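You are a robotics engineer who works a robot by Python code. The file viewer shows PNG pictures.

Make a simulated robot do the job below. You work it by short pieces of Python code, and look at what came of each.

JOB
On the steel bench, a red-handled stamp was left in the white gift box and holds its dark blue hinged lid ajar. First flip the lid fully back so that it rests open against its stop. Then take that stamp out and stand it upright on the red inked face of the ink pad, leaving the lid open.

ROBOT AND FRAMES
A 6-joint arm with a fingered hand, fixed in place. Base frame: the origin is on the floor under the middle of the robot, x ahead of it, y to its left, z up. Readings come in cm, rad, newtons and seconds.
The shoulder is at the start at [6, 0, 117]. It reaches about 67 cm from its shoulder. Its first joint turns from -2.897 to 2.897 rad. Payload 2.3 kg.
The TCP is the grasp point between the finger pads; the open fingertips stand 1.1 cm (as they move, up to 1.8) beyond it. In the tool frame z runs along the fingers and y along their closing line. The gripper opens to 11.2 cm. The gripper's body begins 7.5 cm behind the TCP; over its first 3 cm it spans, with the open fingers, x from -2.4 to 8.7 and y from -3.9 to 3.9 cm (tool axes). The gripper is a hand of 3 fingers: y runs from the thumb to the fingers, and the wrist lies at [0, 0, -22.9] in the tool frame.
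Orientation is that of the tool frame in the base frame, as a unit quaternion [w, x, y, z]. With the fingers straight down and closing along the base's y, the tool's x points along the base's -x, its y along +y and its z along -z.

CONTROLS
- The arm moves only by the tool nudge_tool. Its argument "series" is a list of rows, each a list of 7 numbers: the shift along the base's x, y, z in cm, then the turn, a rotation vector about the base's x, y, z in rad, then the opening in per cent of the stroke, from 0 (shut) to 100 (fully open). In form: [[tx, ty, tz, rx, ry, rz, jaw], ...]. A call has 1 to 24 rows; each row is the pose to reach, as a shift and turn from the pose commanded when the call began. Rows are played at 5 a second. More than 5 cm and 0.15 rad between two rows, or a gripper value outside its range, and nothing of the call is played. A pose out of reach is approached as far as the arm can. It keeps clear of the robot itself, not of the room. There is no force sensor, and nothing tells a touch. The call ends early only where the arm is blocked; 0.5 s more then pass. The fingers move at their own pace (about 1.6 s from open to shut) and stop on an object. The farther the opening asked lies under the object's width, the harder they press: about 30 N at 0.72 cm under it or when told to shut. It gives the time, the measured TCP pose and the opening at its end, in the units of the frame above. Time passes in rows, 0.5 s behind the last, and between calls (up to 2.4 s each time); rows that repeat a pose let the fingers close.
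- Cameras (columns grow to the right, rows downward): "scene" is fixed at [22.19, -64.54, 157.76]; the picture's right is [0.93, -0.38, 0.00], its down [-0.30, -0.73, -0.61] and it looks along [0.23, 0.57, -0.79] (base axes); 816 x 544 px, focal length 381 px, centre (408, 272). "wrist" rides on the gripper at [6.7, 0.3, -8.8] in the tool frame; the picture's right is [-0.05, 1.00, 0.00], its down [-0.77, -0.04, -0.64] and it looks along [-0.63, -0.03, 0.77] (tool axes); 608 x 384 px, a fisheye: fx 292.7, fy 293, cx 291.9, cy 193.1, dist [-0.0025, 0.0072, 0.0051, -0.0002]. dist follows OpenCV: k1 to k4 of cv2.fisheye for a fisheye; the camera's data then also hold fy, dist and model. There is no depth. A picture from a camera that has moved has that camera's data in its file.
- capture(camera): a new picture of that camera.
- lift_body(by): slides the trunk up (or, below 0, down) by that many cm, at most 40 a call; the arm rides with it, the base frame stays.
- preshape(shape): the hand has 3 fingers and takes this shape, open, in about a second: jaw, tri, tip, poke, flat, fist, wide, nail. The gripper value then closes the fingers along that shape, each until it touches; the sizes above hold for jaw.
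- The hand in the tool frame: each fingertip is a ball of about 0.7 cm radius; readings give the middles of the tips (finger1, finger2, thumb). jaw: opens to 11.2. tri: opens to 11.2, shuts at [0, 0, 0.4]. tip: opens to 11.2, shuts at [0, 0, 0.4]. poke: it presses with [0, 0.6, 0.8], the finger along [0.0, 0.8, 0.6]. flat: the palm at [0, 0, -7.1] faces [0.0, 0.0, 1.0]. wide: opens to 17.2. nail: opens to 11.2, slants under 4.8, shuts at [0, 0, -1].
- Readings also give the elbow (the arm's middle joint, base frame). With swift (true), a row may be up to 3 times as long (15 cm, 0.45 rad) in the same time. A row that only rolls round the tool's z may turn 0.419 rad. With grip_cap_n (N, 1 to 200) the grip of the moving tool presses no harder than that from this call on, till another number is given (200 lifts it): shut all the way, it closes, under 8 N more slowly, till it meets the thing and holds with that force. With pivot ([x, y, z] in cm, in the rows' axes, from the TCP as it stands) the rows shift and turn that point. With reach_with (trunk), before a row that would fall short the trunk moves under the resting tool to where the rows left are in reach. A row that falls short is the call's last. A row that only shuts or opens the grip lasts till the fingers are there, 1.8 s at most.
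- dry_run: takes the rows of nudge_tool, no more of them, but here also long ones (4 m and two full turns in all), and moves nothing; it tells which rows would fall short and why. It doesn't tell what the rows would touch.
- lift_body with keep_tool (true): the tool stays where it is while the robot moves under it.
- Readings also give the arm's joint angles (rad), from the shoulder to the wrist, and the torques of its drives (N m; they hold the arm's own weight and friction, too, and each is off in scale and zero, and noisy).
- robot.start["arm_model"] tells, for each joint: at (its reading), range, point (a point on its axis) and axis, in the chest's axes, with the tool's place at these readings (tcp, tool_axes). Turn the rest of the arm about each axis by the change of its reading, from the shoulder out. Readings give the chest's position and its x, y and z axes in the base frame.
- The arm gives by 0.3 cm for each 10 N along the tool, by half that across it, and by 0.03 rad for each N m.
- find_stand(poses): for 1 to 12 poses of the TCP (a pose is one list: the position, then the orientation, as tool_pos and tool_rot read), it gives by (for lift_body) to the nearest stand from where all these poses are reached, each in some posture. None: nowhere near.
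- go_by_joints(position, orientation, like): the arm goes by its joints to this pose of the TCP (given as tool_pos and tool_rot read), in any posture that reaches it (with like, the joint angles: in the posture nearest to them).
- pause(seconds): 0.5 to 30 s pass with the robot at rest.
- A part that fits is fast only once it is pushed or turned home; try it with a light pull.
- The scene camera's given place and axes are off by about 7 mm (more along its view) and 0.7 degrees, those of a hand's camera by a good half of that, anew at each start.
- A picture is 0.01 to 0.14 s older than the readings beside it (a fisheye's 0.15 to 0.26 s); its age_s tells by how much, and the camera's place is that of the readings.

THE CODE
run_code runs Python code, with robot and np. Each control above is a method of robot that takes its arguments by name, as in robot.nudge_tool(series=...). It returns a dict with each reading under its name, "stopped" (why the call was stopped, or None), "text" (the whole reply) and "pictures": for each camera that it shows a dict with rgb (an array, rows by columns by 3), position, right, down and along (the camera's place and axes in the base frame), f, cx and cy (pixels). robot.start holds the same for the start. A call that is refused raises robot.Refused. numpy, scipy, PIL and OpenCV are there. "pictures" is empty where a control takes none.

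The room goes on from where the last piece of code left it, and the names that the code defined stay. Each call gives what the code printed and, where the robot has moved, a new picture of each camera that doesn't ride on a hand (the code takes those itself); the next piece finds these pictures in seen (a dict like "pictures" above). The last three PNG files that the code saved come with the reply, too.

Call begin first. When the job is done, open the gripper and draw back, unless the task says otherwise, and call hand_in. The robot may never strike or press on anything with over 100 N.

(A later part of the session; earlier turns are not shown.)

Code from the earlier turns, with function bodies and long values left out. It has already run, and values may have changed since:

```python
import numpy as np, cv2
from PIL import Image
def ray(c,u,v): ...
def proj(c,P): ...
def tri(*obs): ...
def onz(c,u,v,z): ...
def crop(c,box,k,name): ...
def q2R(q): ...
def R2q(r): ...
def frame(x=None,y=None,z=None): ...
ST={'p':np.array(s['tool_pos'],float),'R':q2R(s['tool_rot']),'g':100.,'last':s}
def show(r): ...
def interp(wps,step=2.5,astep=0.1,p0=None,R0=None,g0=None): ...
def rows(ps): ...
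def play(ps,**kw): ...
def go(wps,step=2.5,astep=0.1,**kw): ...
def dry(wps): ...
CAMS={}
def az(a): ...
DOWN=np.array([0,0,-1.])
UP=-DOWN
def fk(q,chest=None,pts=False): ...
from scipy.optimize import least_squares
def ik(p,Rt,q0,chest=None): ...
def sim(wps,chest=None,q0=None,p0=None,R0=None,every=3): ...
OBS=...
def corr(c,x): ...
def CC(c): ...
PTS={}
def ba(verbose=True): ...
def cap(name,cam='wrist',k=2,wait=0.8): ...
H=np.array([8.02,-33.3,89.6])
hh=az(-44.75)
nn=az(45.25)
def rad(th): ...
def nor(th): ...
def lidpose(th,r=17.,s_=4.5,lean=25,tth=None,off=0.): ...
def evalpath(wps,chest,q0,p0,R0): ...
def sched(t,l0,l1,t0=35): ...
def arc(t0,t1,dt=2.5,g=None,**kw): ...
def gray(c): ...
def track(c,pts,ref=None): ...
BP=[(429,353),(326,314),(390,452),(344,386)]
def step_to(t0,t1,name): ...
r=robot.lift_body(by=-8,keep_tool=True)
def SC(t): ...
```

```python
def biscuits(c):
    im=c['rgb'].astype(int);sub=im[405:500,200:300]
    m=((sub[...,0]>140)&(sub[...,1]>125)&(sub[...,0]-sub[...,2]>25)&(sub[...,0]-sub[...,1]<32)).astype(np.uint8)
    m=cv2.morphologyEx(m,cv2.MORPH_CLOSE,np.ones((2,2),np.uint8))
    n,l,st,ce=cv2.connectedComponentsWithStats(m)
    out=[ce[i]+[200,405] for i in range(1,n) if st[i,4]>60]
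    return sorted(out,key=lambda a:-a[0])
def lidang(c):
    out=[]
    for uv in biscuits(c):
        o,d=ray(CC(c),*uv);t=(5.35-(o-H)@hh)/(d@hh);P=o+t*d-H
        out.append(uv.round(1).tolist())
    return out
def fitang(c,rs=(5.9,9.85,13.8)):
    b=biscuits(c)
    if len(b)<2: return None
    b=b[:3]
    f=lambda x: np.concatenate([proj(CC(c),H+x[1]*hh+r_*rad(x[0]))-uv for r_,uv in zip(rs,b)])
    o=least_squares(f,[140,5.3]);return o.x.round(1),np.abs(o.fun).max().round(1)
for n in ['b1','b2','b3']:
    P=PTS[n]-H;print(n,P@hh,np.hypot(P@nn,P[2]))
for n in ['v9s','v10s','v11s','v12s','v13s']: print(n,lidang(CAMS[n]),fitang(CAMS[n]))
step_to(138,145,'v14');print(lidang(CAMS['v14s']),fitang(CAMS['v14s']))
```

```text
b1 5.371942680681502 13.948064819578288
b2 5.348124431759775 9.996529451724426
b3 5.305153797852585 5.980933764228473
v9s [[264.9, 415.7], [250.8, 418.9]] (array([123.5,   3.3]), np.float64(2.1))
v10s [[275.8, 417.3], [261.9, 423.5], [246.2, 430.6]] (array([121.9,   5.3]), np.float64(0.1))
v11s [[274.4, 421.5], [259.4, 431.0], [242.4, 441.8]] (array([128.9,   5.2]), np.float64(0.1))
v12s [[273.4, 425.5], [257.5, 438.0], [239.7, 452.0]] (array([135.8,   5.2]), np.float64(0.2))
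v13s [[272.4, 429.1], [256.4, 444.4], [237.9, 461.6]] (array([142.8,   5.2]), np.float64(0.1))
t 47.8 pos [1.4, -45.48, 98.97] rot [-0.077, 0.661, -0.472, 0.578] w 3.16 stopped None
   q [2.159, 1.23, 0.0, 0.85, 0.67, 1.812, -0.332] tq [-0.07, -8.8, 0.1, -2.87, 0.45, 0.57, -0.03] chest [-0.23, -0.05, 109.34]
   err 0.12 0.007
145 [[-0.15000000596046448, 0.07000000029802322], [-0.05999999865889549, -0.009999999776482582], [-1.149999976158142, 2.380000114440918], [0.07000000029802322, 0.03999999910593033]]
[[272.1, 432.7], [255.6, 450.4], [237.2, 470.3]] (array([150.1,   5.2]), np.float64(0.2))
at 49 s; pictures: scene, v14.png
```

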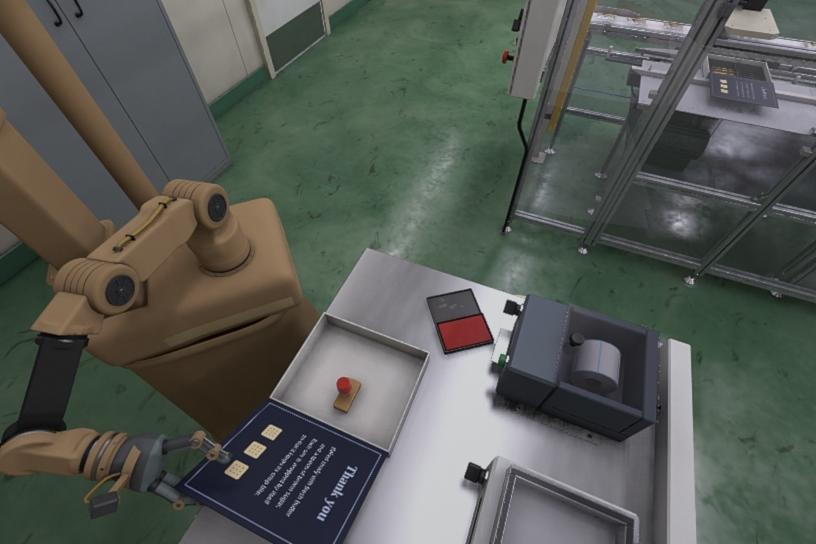

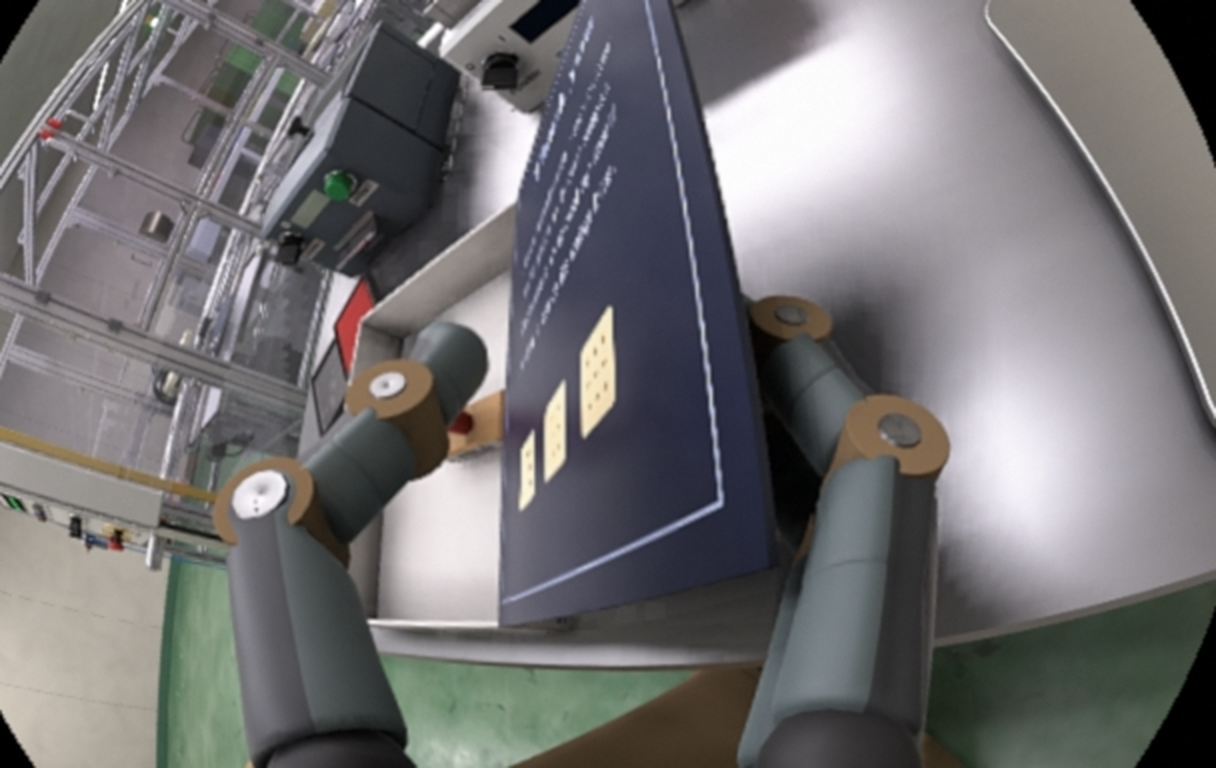

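```python
t=145
for i,t1 in enumerate([152,159,166]):
    nm='v%d'%(15+i);step_to(t,t1,nm);t=t1
    fa=fitang(CAMS[nm+'s']);print(fa)
    if fa is None or fa[1]>1 or fa[0][0]<t+3.5 or np.abs(track(CAMS[nm+'s'],BP)[:2]).max()>0.7: break
print('t',t)
```

```text
t 49.9 pos [0.71, -45.85, 97.07] rot [-0.104, 0.589, -0.504, 0.623] w 3.16 stopped None
   q [2.189, 1.347, 0.0, 0.834, 0.782, 1.834, -0.318] tq [0.17, -8.86, 0.07, -3.12, 0.35, 0.69, 0.04] chest [-0.24, -0.05, 109.33]
   err 0.15 0.004
152 [[-0.14000000059604645, 0.07000000029802322], [-0.05999999865889549, -0.0], [-1.159999966621399, 2.2899999618530273], [0.05999999865889549, 0.019999999552965164]]
(array([157.7,   5.2]), np.float64(0.2))
t 52.0 pos [0.08, -46.25, 95.24] rot [-0.126, 0.511, -0.54, 0.658] w 3.16 stopped None
   q [2.203, 1.428, 0.0, 0.871, 0.916, 1.82, -0.298] tq [0.0, -8.98, -0.31, -2.61, 0.4, 0.67, -0.03] chest [-0.24, -0.05, 109.34]
   err 0.06 0.005
159 [[-0.15000000596046448, 0.07999999821186066], [-0.05999999865889549, 0.0], [-1.25, 2.5299999713897705], [0.07000000029802322, 0.019999999552965164]]
(array([165. ,   5.2]), np.float64(0.4))
t 54.4 pos [-0.07, -46.53, 93.36] rot [-0.163, 0.45, -0.568, 0.67] w 3.17 stopped None
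   q [2.206, 1.536, 0.0, 0.798, 0.974, 1.834, -0.201] tq [0.25, -8.25, -0.06, -2.68, 0.33, 0.76, 0.01] chest [-0.23, -0.04, 109.33]
   err 0.08 0.006
166 [[-0.15000000596046448, 0.07000000029802322], [-0.07000000029802322, 0.019999999552965164], [-1.2300000190734863, 2.559999942779541], [0.09000000357627869, 0.019999999552965164]]
(array([172.8,   5.1]), np.float64(0.4))
t 166
at 55 s; pictures: scene, v15.png, v16.png, v17.png
```

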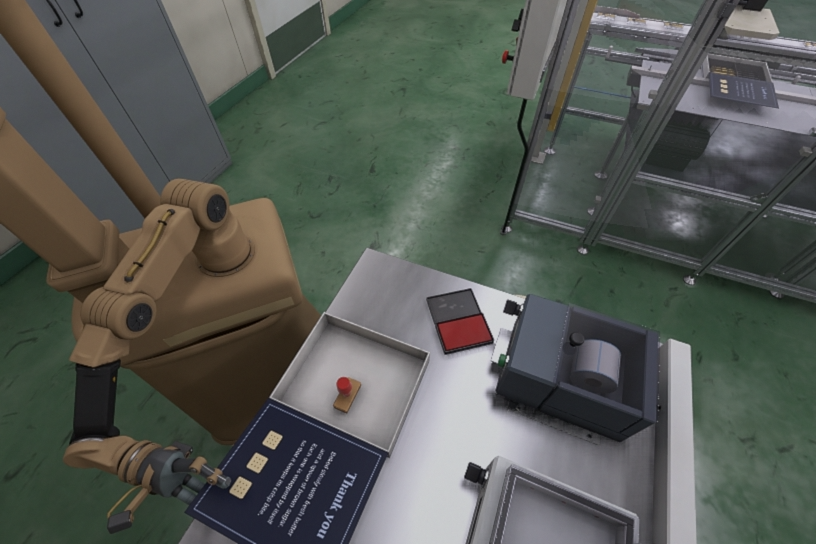

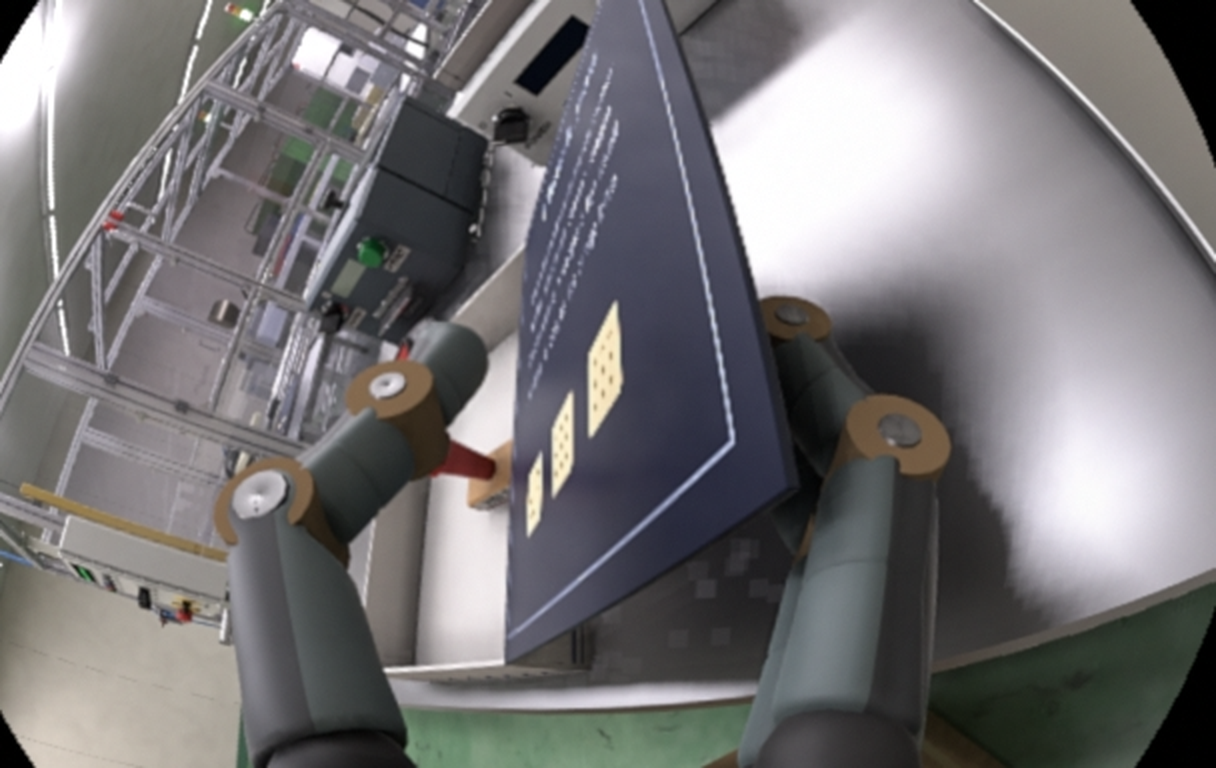

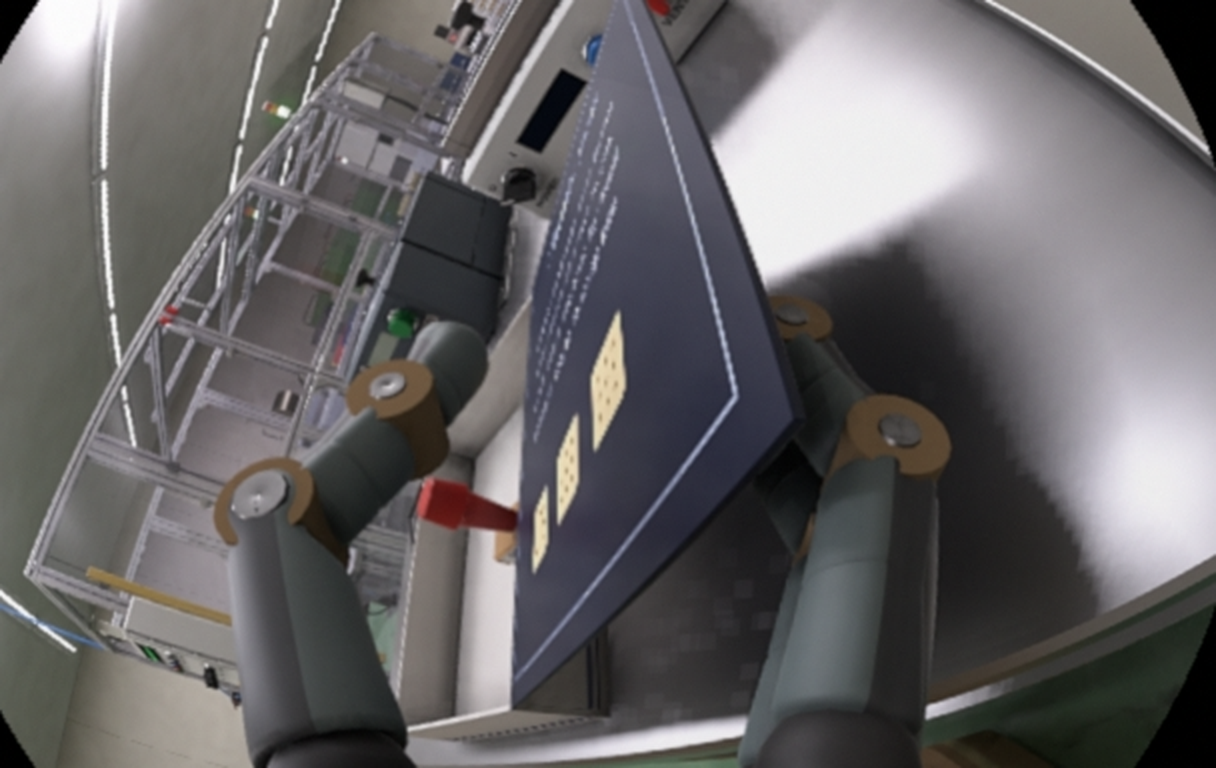

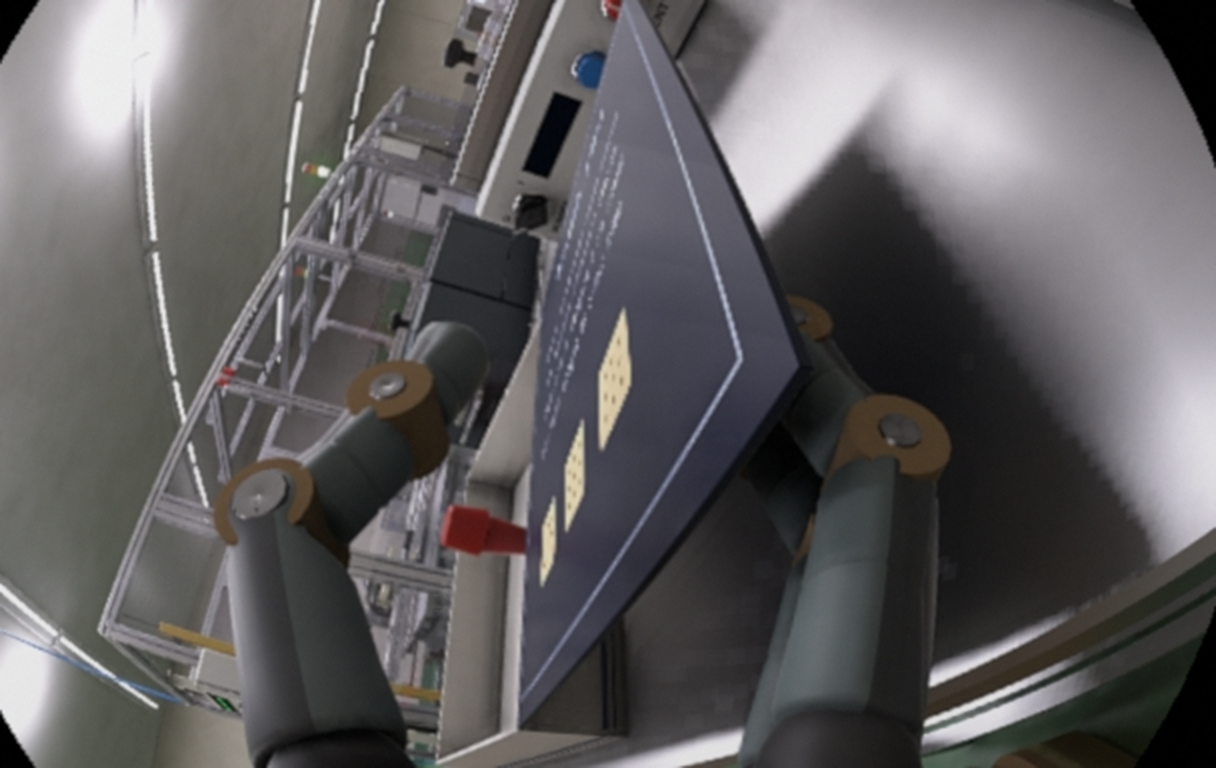

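```python
c=CC('v17');L=ST['last'];Rt=q2R(L['tool_rot']);pt=np.array(L['tool_pos'])
def intool(c,u,v,x,Rt,pt):
    o,d=ray(c,u,v);o=Rt.inv().apply(o-pt);d=Rt.inv().apply(d);return (o+d*(x-o[0])/d[0]).round(2)
for n,uv in [('distal',(790,316)),('distal out',(831,322)),('mid',(899,430)),('mid out',(950,440)),('prox',(925,700))]:
    print(n,intool(c,uv[0]/2,uv[1]/2,1.75,Rt,pt))
print(L['fingertips'])
for uv in [(935,692),(1210,545),(600,745)]:
    P=onz(c,uv[0]/2,uv[1]/2,85.0)-H;print('edge s',P@hh,'d',P@nn)
p1,R1=lidpose(171,r=15,s_=2.2,lean=86,tth=172)
q=sim([(p1,R1,30)])
r=go([(p1,R1,30)],step=0.4,astep=0.03)
c=cap('v18');sc=robot.capture(camera='scene')['pictures']['scene'];print(track(sc,BP)[:2],fitang(sc))
```

```text
distal [ 1.75  3.63 -1.25]
distal out [ 1.75  4.28 -1.44]
mid [ 1.75  4.41 -3.91]
mid out [ 1.75  5.11 -4.16]
prox [ 1.75  3.44 -7.37]
[[0.98, 2.31, 0.52], [-1.06, 2.31, 0.44], [0.03, -2.38, 0.36]]
edge s -2.404521671492076 d -14.662113610640352
edge s -2.47428365916567 d -20.926834934456426
edge s -0.439955903644031 d 2.886942812535217
0 [ -0.5 -45.9  92.7] q [ 2.23  1.56  0.82  0.98  1.85 -0.11] e 0.0 elbow [ -8. -18. 107.] wrist [-18. -31.  93.]
1 [ -0.8 -45.4  91.9] q [ 2.24  1.57  0.87  1.    1.86 -0.03] e 0.0 elbow [ -8. -18. 106.] wrist [-18. -30.  92.]
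t 57.7 pos [-0.82, -45.55, 91.81] rot [-0.248, 0.338, -0.624, 0.659] w 3.17 stopped None
   q [2.236, 1.56, 0.0, 0.887, 1.012, 1.855, -0.031] tq [0.06, -8.38, -0.03, -2.52, 0.3, 0.75, 0.04] chest [-0.24, -0.04, 109.34]
   err 0.23 0.004
[[-0.15  0.1 ]
 [-0.06  0.02]] (array([178.2,   5.2]), np.float64(0.6))
at 58 s; pictures: scene, v18.png
```

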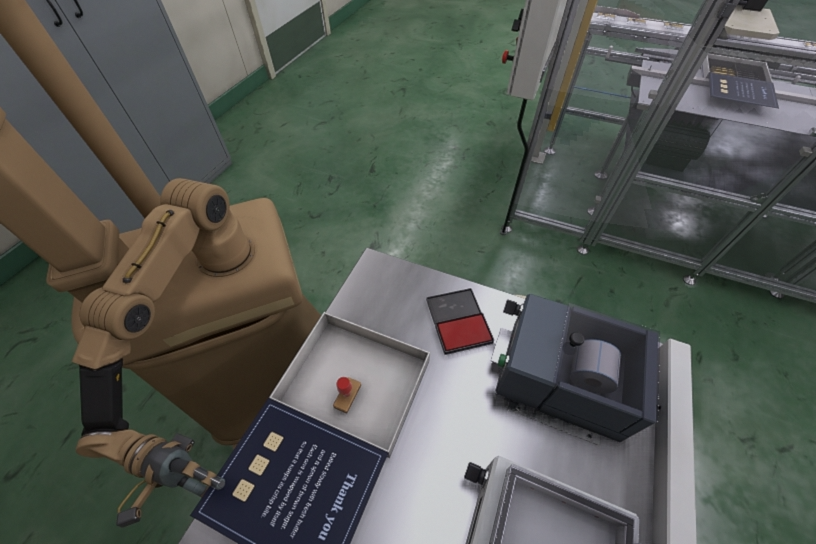

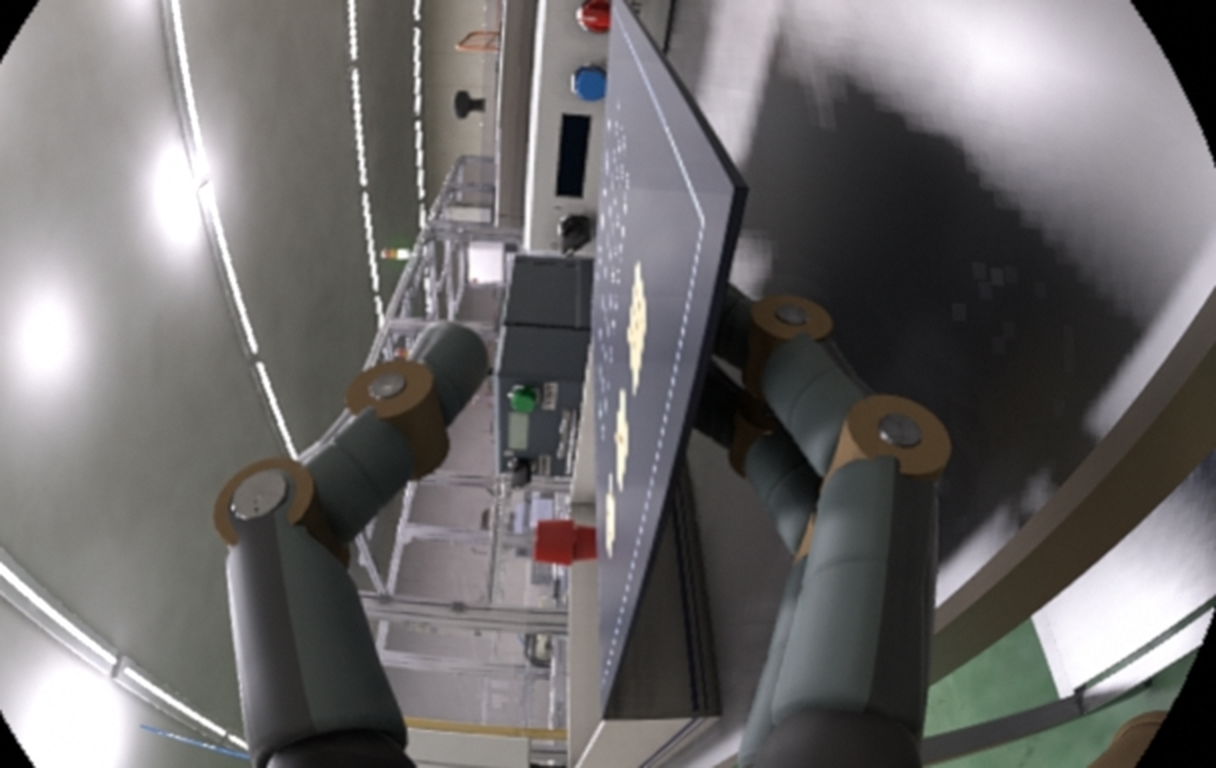

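```python
def lowpose(z,r_=14,s_=2.0,pitch=20):
    zt=hh*np.cos(np.radians(pitch))+DOWN*np.sin(np.radians(pitch))+0.06*nn
    p_=H+s_*hh-r_*nn;p_[2]=z
    return p_,frame(y=DOWN,z=zt)
p1,R1=lowpose(90.5)
q=sim([(p1,R1,30)])
r=go([(p1,R1,30)],step=0.3,astep=0.04)
c=cap('v19');sc=robot.capture(camera='scene')['pictures']['scene'];print(track(sc,BP)[:2],lidang(sc),fitang(sc))
```

```text
0 [ -0.6 -45.   91.2] q [2.23 1.4  1.1  1.   1.67 0.08] e 0.0 elbow [ -8. -18. 110.] wrist [-18. -30.  95.]
1 [ -0.4 -44.7  90.5] q [2.21 1.27 1.22 0.99 1.48 0.26] e 0.0 elbow [ -8. -18. 113.] wrist [-17. -31.  98.]
t 60.8 pos [-0.27, -44.72, 90.44] rot [0.237, -0.338, 0.746, -0.523] w 3.17 stopped None
   q [2.199, 1.262, 0.0, 1.232, 0.998, 1.471, 0.262] tq [-0.18, -8.2, 0.03, -2.32, 0.23, 0.64, 0.04] chest [-0.23, -0.04, 109.34]
   err 0.17 0.003
[[-0.15  0.07]
 [-0.05 -0.  ]] [[274.7, 442.9], [261.3, 466.8], [246.7, 491.5]] (array([181.9,   5.3]), np.float64(0.7))
at 62 s; pictures: scene, v19.png
```

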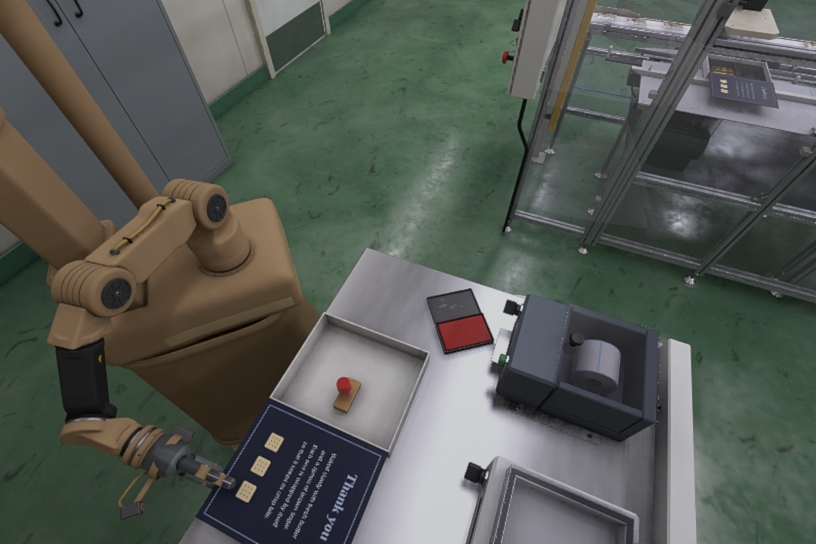

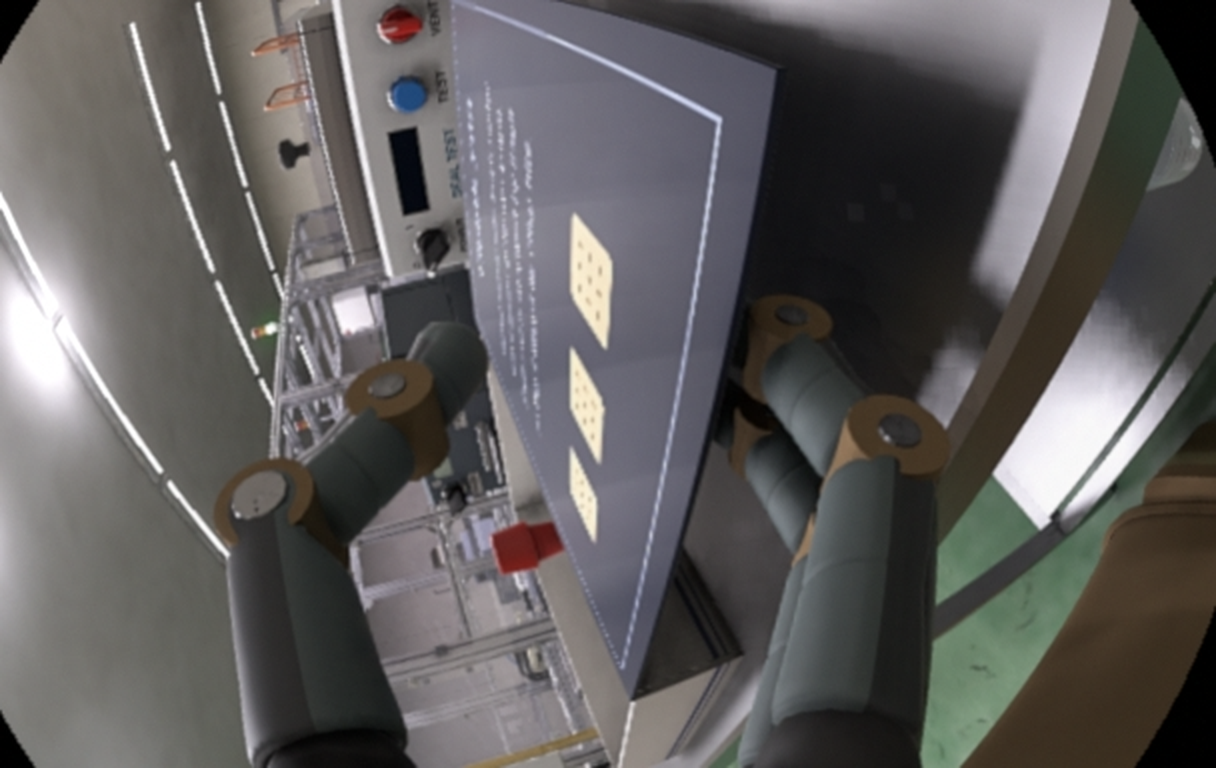

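```python
p1,R1=lowpose(89.6)
r=go([(p1,R1,30)],step=0.2,astep=0.04)
c=cap('v20');sc=robot.capture(camera='scene')['pictures']['scene'];print(track(sc,BP)[:2],lidang(sc),fitang(sc))
```

```text
t 62.9 pos [-0.14, -44.72, 89.53] rot [0.237, -0.338, 0.746, -0.523] w 3.17 stopped None
   q [2.199, 1.292, 0.0, 1.216, 1.004, 1.47, 0.248] tq [0.41, -7.88, 0.06, -1.96, 0.29, 0.68, -0.03] chest [-0.23, -0.04, 109.33]
   err 0.29 0.003
[[-0.14  0.07]
 [-0.06  0.  ]] [[274.8, 442.9], [261.3, 466.8], [246.8, 491.6]] (array([182.1,   5.3]), np.float64(0.7))
at 64 s; pictures: scene, v20.png
```

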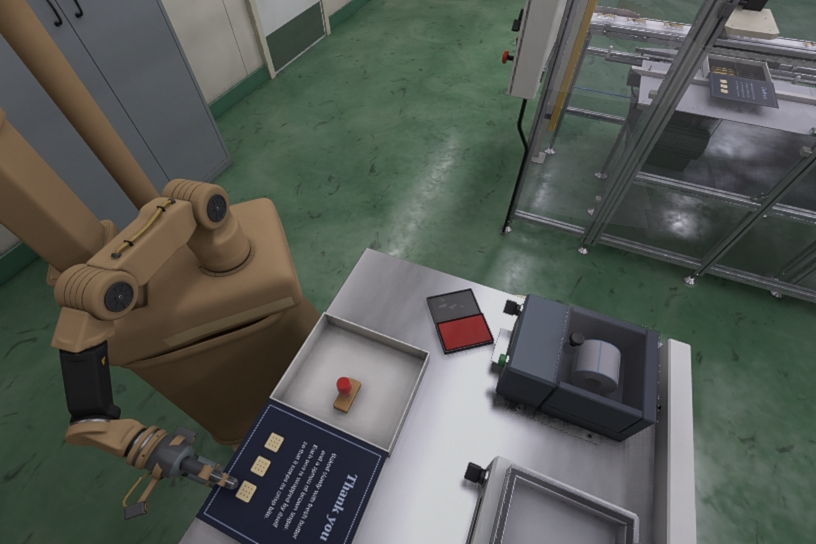

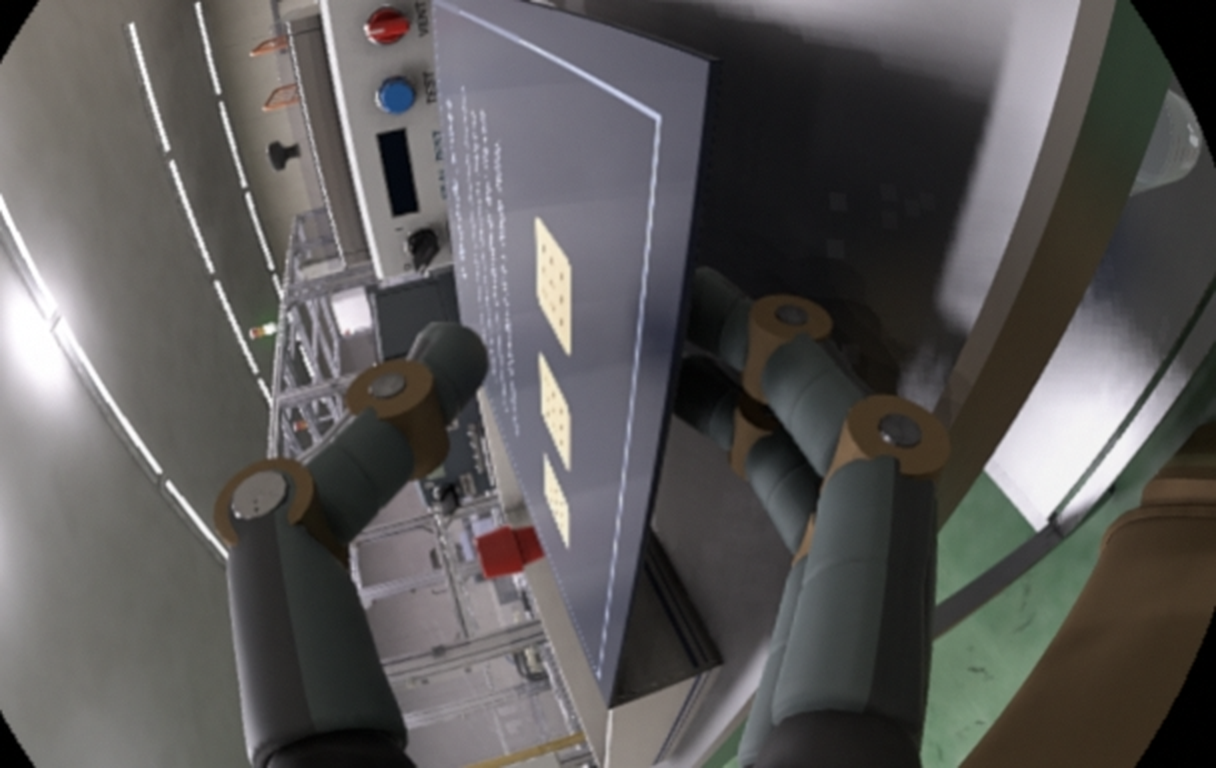

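```python
p2=ST['p']-5.5*hh
q=sim([(p2,None,None),(p2+UP*16,None,None)])
r=go([(p2,None,None)],step=0.8)
r=go([(p2+UP*16,None,None)],step=2.5)
sc=robot.capture(camera='scene')['pictures']['scene'];print(track(sc,BP)[:2],lidang(sc),fitang(sc));CAMS['S1']=sc
def tile(items,k,name):
    ims=[]
    for c,(x0,y0,x1,y1) in items:
        ims.append(np.array(Image.fromarray(CAMS[c]['rgb'][y0:y1,x0:x1]).resize(((x1-x0)*k,(y1-y0)*k),Image.BICUBIC)))
    rowsl=[np.hstack(ims[i:i+2]) for i in range(0,len(ims),2)]
    Image.fromarray(np.vstack(rowsl)).save(name)
tile([('v7',(170,20,250,80)),('v11',(160,90,240,150)),('v12',(170,120,250,180)),('S1',(310,365,390,425))],8,'a.png')
tile([('v3b',(280,255,360,335)),('v16',(195,220,275,300))],8,'b.png')
```

```text
0 [ -2.4 -42.7  89.6] q [2.28 1.29 1.23 0.92 1.53 0.21] e 0.0 elbow [ -9. -17. 113.] wrist [-19. -29.  97.]
3 [ -4.3 -40.8  97.6] q [2.35 1.01 1.38 0.8  1.63 0.28] e 0.0 elbow [ -9. -15. 119.] wrist [-21. -27. 105.]
5 [ -4.3 -40.8 105.6] q [2.35 0.8  1.38 0.72 1.71 0.45] e 0.0 elbow [ -7. -13. 123.] wrist [-21. -27. 113.]
t 65.5 pos [-4.13, -40.73, 89.54] rot [0.237, -0.339, 0.746, -0.523] w 3.17 stopped None
   q [2.347, 1.276, 0.0, 1.258, 0.857, 1.573, 0.164] tq [0.4, -7.35, -0.09, -2.59, 0.22, 0.79, 0.02] chest [-0.24, -0.02, 109.34]
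   err 0.21 0.002
t 67.2 pos [-4.18, -40.69, 105.53] rot [0.236, -0.339, 0.747, -0.522] w 3.17 stopped None
   q [2.347, 0.791, 0.0, 1.398, 0.733, 1.698, 0.452] tq [0.12, -6.9, -0.07, -3.22, 0.4, 0.72, -0.04] chest [-0.23, -0.0, 109.33]
   err 0.18 0.004
[[-0.15  0.09]
 [-0.05 -0.  ]] [[274.7, 442.9], [261.3, 466.8], [246.7, 491.5]] (array([181.9,   5.3]), np.float64(0.7))
at 67 s; pictures: scene, a.png, b.png
```

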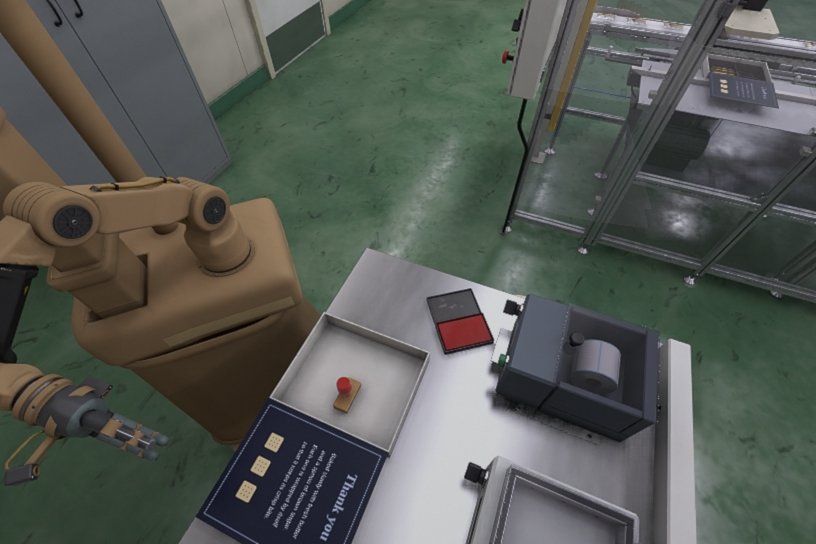

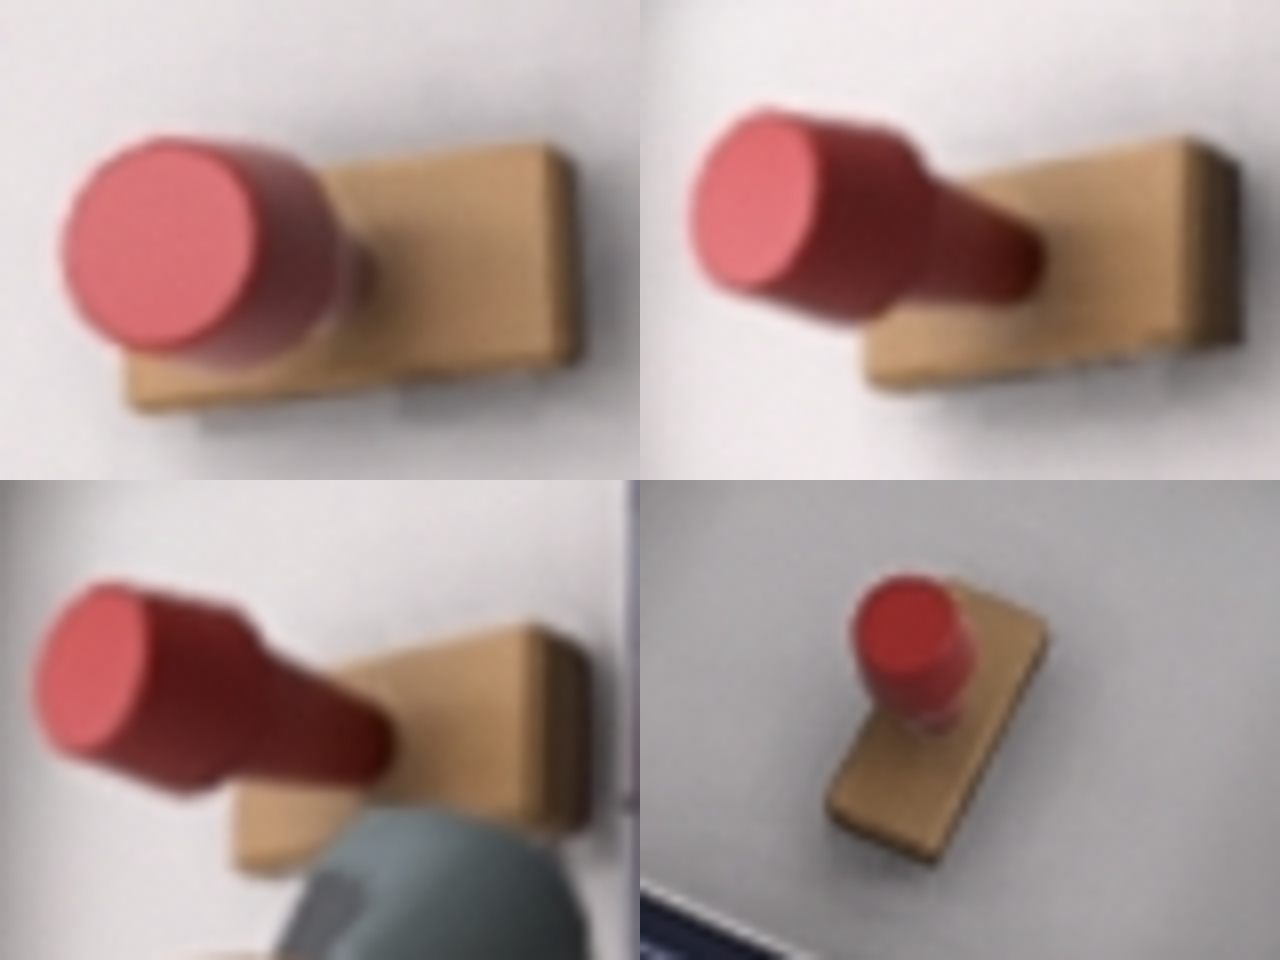

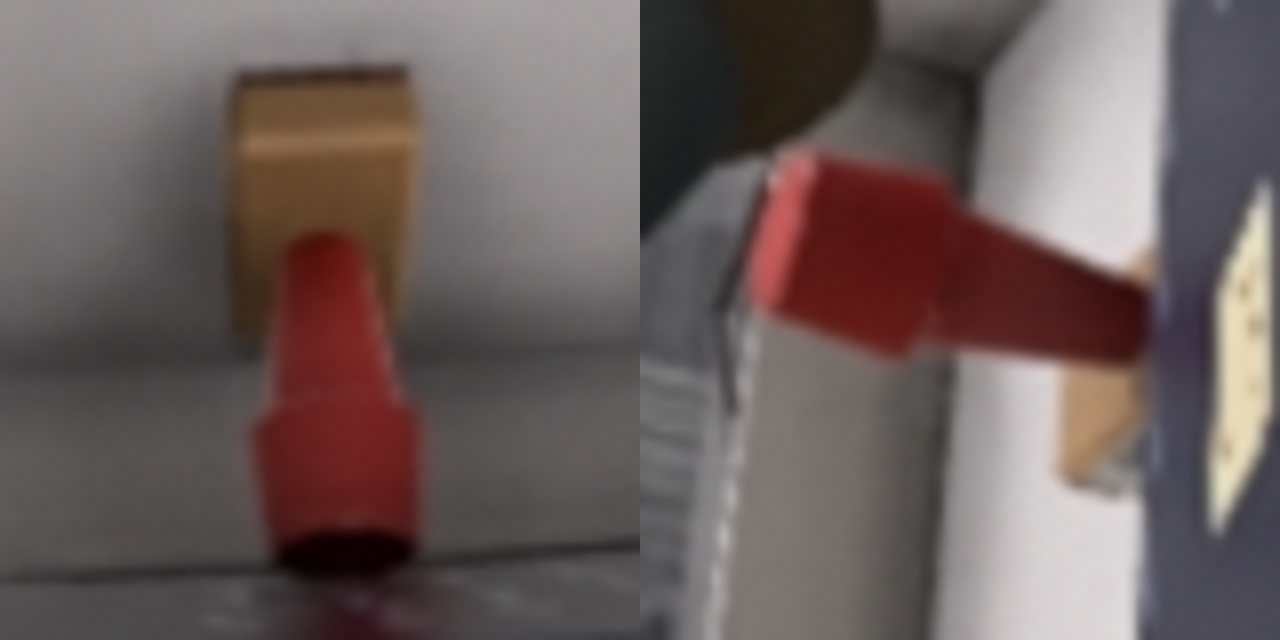

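```python
OLD=OBS
OBS={}
for n,o in OLD.items():
    o2={}
    for v,uv in o.items():
        if v in('v1','v2'): continue
        if v=='v3': o2['v3b']=(uv[0]-1.1,uv[1]+0.1)
        else: o2[v]=uv
    if len(o2)>=2: OBS[n]=o2
OBS['F1']['v4']=(289,205);OBS['F1']['v5']=(288.5,319)
OBS['R1'].update({'v4':(165,182.5),'v6':(92.5,177),'v7':(115,175),'v11':(124.5,224),'S1':(326,313.5)})
OBS['R2'].update({'v10':(115,25.5),'v11':(127,53.5),'v12':(146.5,88.5),'v13':(165,128.5),'v14':(180,160)})
OBS['top']={'v7':(189.75,50.4),'v11':(174.1,115),'v12':(181,143.5),'S1':(343.1,383.1),'v3b':(323.1,324.1),'v16':(212.5,248.75)}
OBS['K1']={'v7':(170+552/8,20+142/8),'v11':(160+550/8,90+136/8),'v12':(170+533/8,120+142/8),'S1':(310+298/8,365+378/8)}
OBS['K2']={'v7':(170+560/8,20+368/8),'v11':(160+548/8,90+340/8),'S1':(310+184/8,365+323/8)}
OBS['K3']={'v7':(170+126/8,20+412/8),'v11':(160+224/8,90+385/8),'v12':(170+232/8,120+392/8),'v3b':(280+238/8,255+145/8)}
OBS['K4']={'S1':(310+410/8,365+143/8),'v3b':(280+422/8,255+138/8)}
OBS['P1']={'S0':(438,324.5),'v10':(95,54),'v11':(111.5,81),'v12':(136,114)}
OBS['P2'].update({'v10':(78.5,21),'v11':(97,48.5),'v12':(123.5,84)})
OBS['P3'].update({'v11':(116,22),'v12':(140.5,60)})
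OBS['bench'].update({'v7':(38,182.5),'v10':(63.5,205.5),'v11':(78,225)})
ba()
```

```text
Traceback (most recent call last):
  File "code27", line 13, in <module>
    OBS['R2'].update({'v10':(115,25.5),'v11':(127,53.5),'v12':(146.5,88.5),'v13':(165,128.5),'v14':(180,160)})
    ~~~^^^^^^
KeyError: 'R2'
at 67 s; pictures: none, as the robot has not moved
```

```python
OBS['R2']={'S0':(429.25,353),'v10':(115,25.5),'v11':(127,53.5),'v12':(146.5,88.5),'v13':(165,128.5),'v14':(180,160)}
OBS['top']={'v7':(189.75,50.4),'v11':(174.1,115),'v12':(181,143.5),'S1':(343.1,383.1),'v3b':(323.1,324.1),'v16':(212.5,248.75)}
OBS['K1']={'v7':(170+552/8,20+142/8),'v11':(160+550/8,90+136/8),'v12':(170+533/8,120+142/8),'S1':(310+298/8,365+378/8)}
OBS['K2']={'v7':(170+560/8,20+368/8),'v11':(160+548/8,90+340/8),'S1':(310+184/8,365+323/8)}
OBS['K3']={'v7':(170+126/8,20+412/8),'v11':(160+224/8,90+385/8),'v12':(170+232/8,120+392/8),'v3b':(280+238/8,255+145/8)}
OBS['K4']={'S1':(310+410/8,365+143/8),'v3b':(280+422/8,255+138/8)}
OBS['P1']={'S0':(438,324.5),'v10':(95,54),'v11':(111.5,81),'v12':(136,114)}
OBS['P2'].update({'v10':(78.5,21),'v11':(97,48.5),'v12':(123.5,84)})
OBS['P3'].update({'v11':(116,22),'v12':(140.5,60)})
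OBS['bench'].update({'v7':(38,182.5),'v10':(63.5,205.5),'v11':(78,225)})
ba()
```

```text
wrist [ 0.257 -0.041  0.135 -0.001  0.002  0.004] scene [ 0.217 -0.162 -1.173 -0.005  0.002  0.008] rms 0.4203584595661163
F1 [ 20.43 -20.68  98.71] [0.9, 0.4, 0.5, 0.5, 0.7]
F2 [ 37.09 -37.75  98.81] [0.0, 0.0]
H1 [  7.91 -33.1   89.65] [0.2, 0.2, 0.1]
H2 [ 24.76 -50.06  89.75] [0.5, 0.5, 0.3]
R1 [ 21.98 -19.27  89.52] [0.4, 0.6, 0.1, 0.7, 0.5, 0.6, 1.3]
B1 [ 21.93 -19.24  85.15] [0.2, 0.3]
P2 [ 53.48 -31.3   86.84] [0.1, 0.1, 1.1, 0.3, 0.9]
P3 [ 52.66 -37.35  86.59] [0.5, 0.6, 0.1, 0.5]
b1 [ 20.35 -28.17  96.13] [0.1, 0.1]
b2 [ 17.85 -30.66  94.31] [0.0, 0.1]
b3 [ 15.33 -33.17  92.47] [0.0, 0.0]
bench [36.89 -1.78 85.19] [0.7, 0.6, 0.4, 0.1, 0.4]
green [ 48.91 -44.87  94.48] [0.1, 0.3]
R2 [ 38.55 -36.31  89.75] [0.2, 0.2, 0.5, 0.2, 1.1, 0.2]
top [ 21.21 -36.79  92.46] [0.9, 0.4, 1.2, 0.2, 0.7, 0.7]
K1 [ 20.2  -39.91  86.6 ] [0.8, 0.1, 0.5, 0.3]
K2 [ 18.1  -37.74  86.67] [0.6, 0.7, 0.1]
K3 [ 22.33 -33.68  86.84] [1.4, 0.4, 0.6, 0.3]
K4 [ 24.35 -35.72  86.92] [0.1, 0.1]
P1 [ 43.86 -29.61  86.39] [0.4, 0.7, 0.3, 2.2]
at 67 s; pictures: none, as the robot has not moved
```

```python
def lean(A,lam):
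    l=np.radians(lam);return frame(x=az(A)*np.cos(l)+UP*np.sin(l),z=az(A)*np.sin(l)+DOWN*np.cos(l))
LAM=35
RG=lean(10,LAM);RP=lean(-45,LAM)
STP=np.array([21.22,-36.78,91.55]);PAD=np.array([48.3,-33.5,86.5])
w1=[([8,-38,106],lean(-60,45),45),(STP+UP*10,RG,45)]
w2=[(STP,RG,45),(STP+UP*9,RG,0),(PAD+UP*14,RP,0),(PAD+UP*6.3,RP,0)]
q=sim(w1+w2,every=2)
```

```text
0 [ -2.8 -40.4 105.6] q [2.31 0.72 1.46 0.72 1.63 0.34] e 0.0 elbow [ -6. -13. 125.] wrist [-19. -27. 115.]
2 [  0.3 -39.7 105.8] q [2.22 0.55 1.63 0.73 1.43 0.15] e 0.0 elbow [ -3. -12. 127.] wrist [-14. -27. 118.]
4 [  3.4 -39.  105.8] q [ 2.09  0.36  1.81  0.77  1.18 -0.01] e 0.0 elbow [  1. -10. 130.] wrist [ -9. -26. 120.]
6 [  6.5 -38.3 106. ] q [ 1.92  0.19  1.98  0.82  0.88 -0.12] e 0.0 elbow [  3.  -7. 131.] wrist [ -3. -25. 122.]
8 [  9.9 -37.8 105.4] q [ 1.8   0.18  1.98  0.77  0.83 -0.27] e 0.0 elbow [  4.  -7. 131.] wrist [ -0. -26. 122.]
10 [ 13.7 -37.5 104.1] q [ 1.74  0.34  1.78  0.58  1.07 -0.45] e 0.0 elbow [  4. -10. 130.] wrist [  1. -30. 121.]
12 [ 17.4 -37.1 102.8] q [ 1.64  0.53  1.5   0.36  1.33 -0.61] e 0.0 elbow [  5. -14. 128.] wrist [  4. -34. 121.]
14 [ 21.2 -36.8 101.6] q [ 1.51  0.77  1.11  0.12  1.66 -0.77] e 0.0 elbow [  7. -18. 124.] wrist [  8. -39. 120.]
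16 [ 21.2 -36.8  94.9] q [ 1.51  0.87  1.24  0.25  1.42 -0.82] e 0.0 elbow [  7. -19. 122.] wrist [  8. -39. 114.]
18 [ 21.2 -36.8  94.6] q [ 1.51  0.88  1.24  0.26  1.41 -0.82] e 0.0 elbow [  7. -19. 122.] wrist [  8. -39. 113.]
20 [ 21.2 -36.8 100.6] q [ 1.51  0.78  1.13  0.14  1.62 -0.77] e 0.0 elbow [  7. -18. 124.] wrist [  8. -39. 119.]
22 [ 29.  -35.8 100.5] q [ 1.29  0.62  1.42  0.39  1.14 -0.3 ] e 0.0 elbow [ 10. -15. 126.] wrist [ 16. -35. 119.]
24 [ 36.7 -34.9 100.5] q [1.02 0.59 1.47 0.4  0.76 0.32] e 0.0 elbow [ 14. -13. 127.] wrist [ 24. -30. 119.]
26 [ 44.4 -34.  100.5] q [ 0.75  0.73  1.22 -0.07  0.68  1.23] e 0.0 elbow [ 19. -12. 124.] wrist [ 34. -26. 119.]
28 [ 48.3 -33.5  96.6] q [ 0.63  0.94  1.01 -0.33  0.69  1.65] e 0.0 elbow [ 22. -12. 120.] wrist [ 39. -24. 115.]
29 [ 48.3 -33.5  92.8] q [ 0.63  1.01  1.06 -0.33  0.55  1.73] e 0.0 elbow [ 23. -12. 119.] wrist [ 39. -24. 112.]
at 67 s; pictures: none, as the robot has not moved
```

```python
r=go(w1,step=2.5,astep=0.11)
c=cap('g1')
r=go([(PAD+UP*14.5,RP,70)],step=2.5,astep=0.1)
c=cap('p1')
```

```text
t 73.2 pos [21.57, -36.7, 101.54] rot [-0.027, 0.95, 0.084, 0.301] w 4.91 stopped None
   q [1.504, 0.77, 0.0, 1.1, 0.119, 1.665, -0.766] tq [0.7, -7.77, -0.02, -2.94, 0.29, 0.24, 0.02] chest [-0.09, 0.05, 109.18]
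   err 0.36 0.004
t 77.2 pos [48.33, -33.6, 100.94] rot [0.117, 0.881, -0.365, 0.279] w 7.74 stopped None
   q [0.632, 0.897, 0.0, 0.88, -0.361, 0.883, 1.557] tq [0.34, -8.48, 0.04, -3.61, -0.01, -0.46, -0.02] chest [0.01, -0.01, 109.12]
   err 0.12 0.004
at 78 s; pictures: scene, g1.png, p1.png
```

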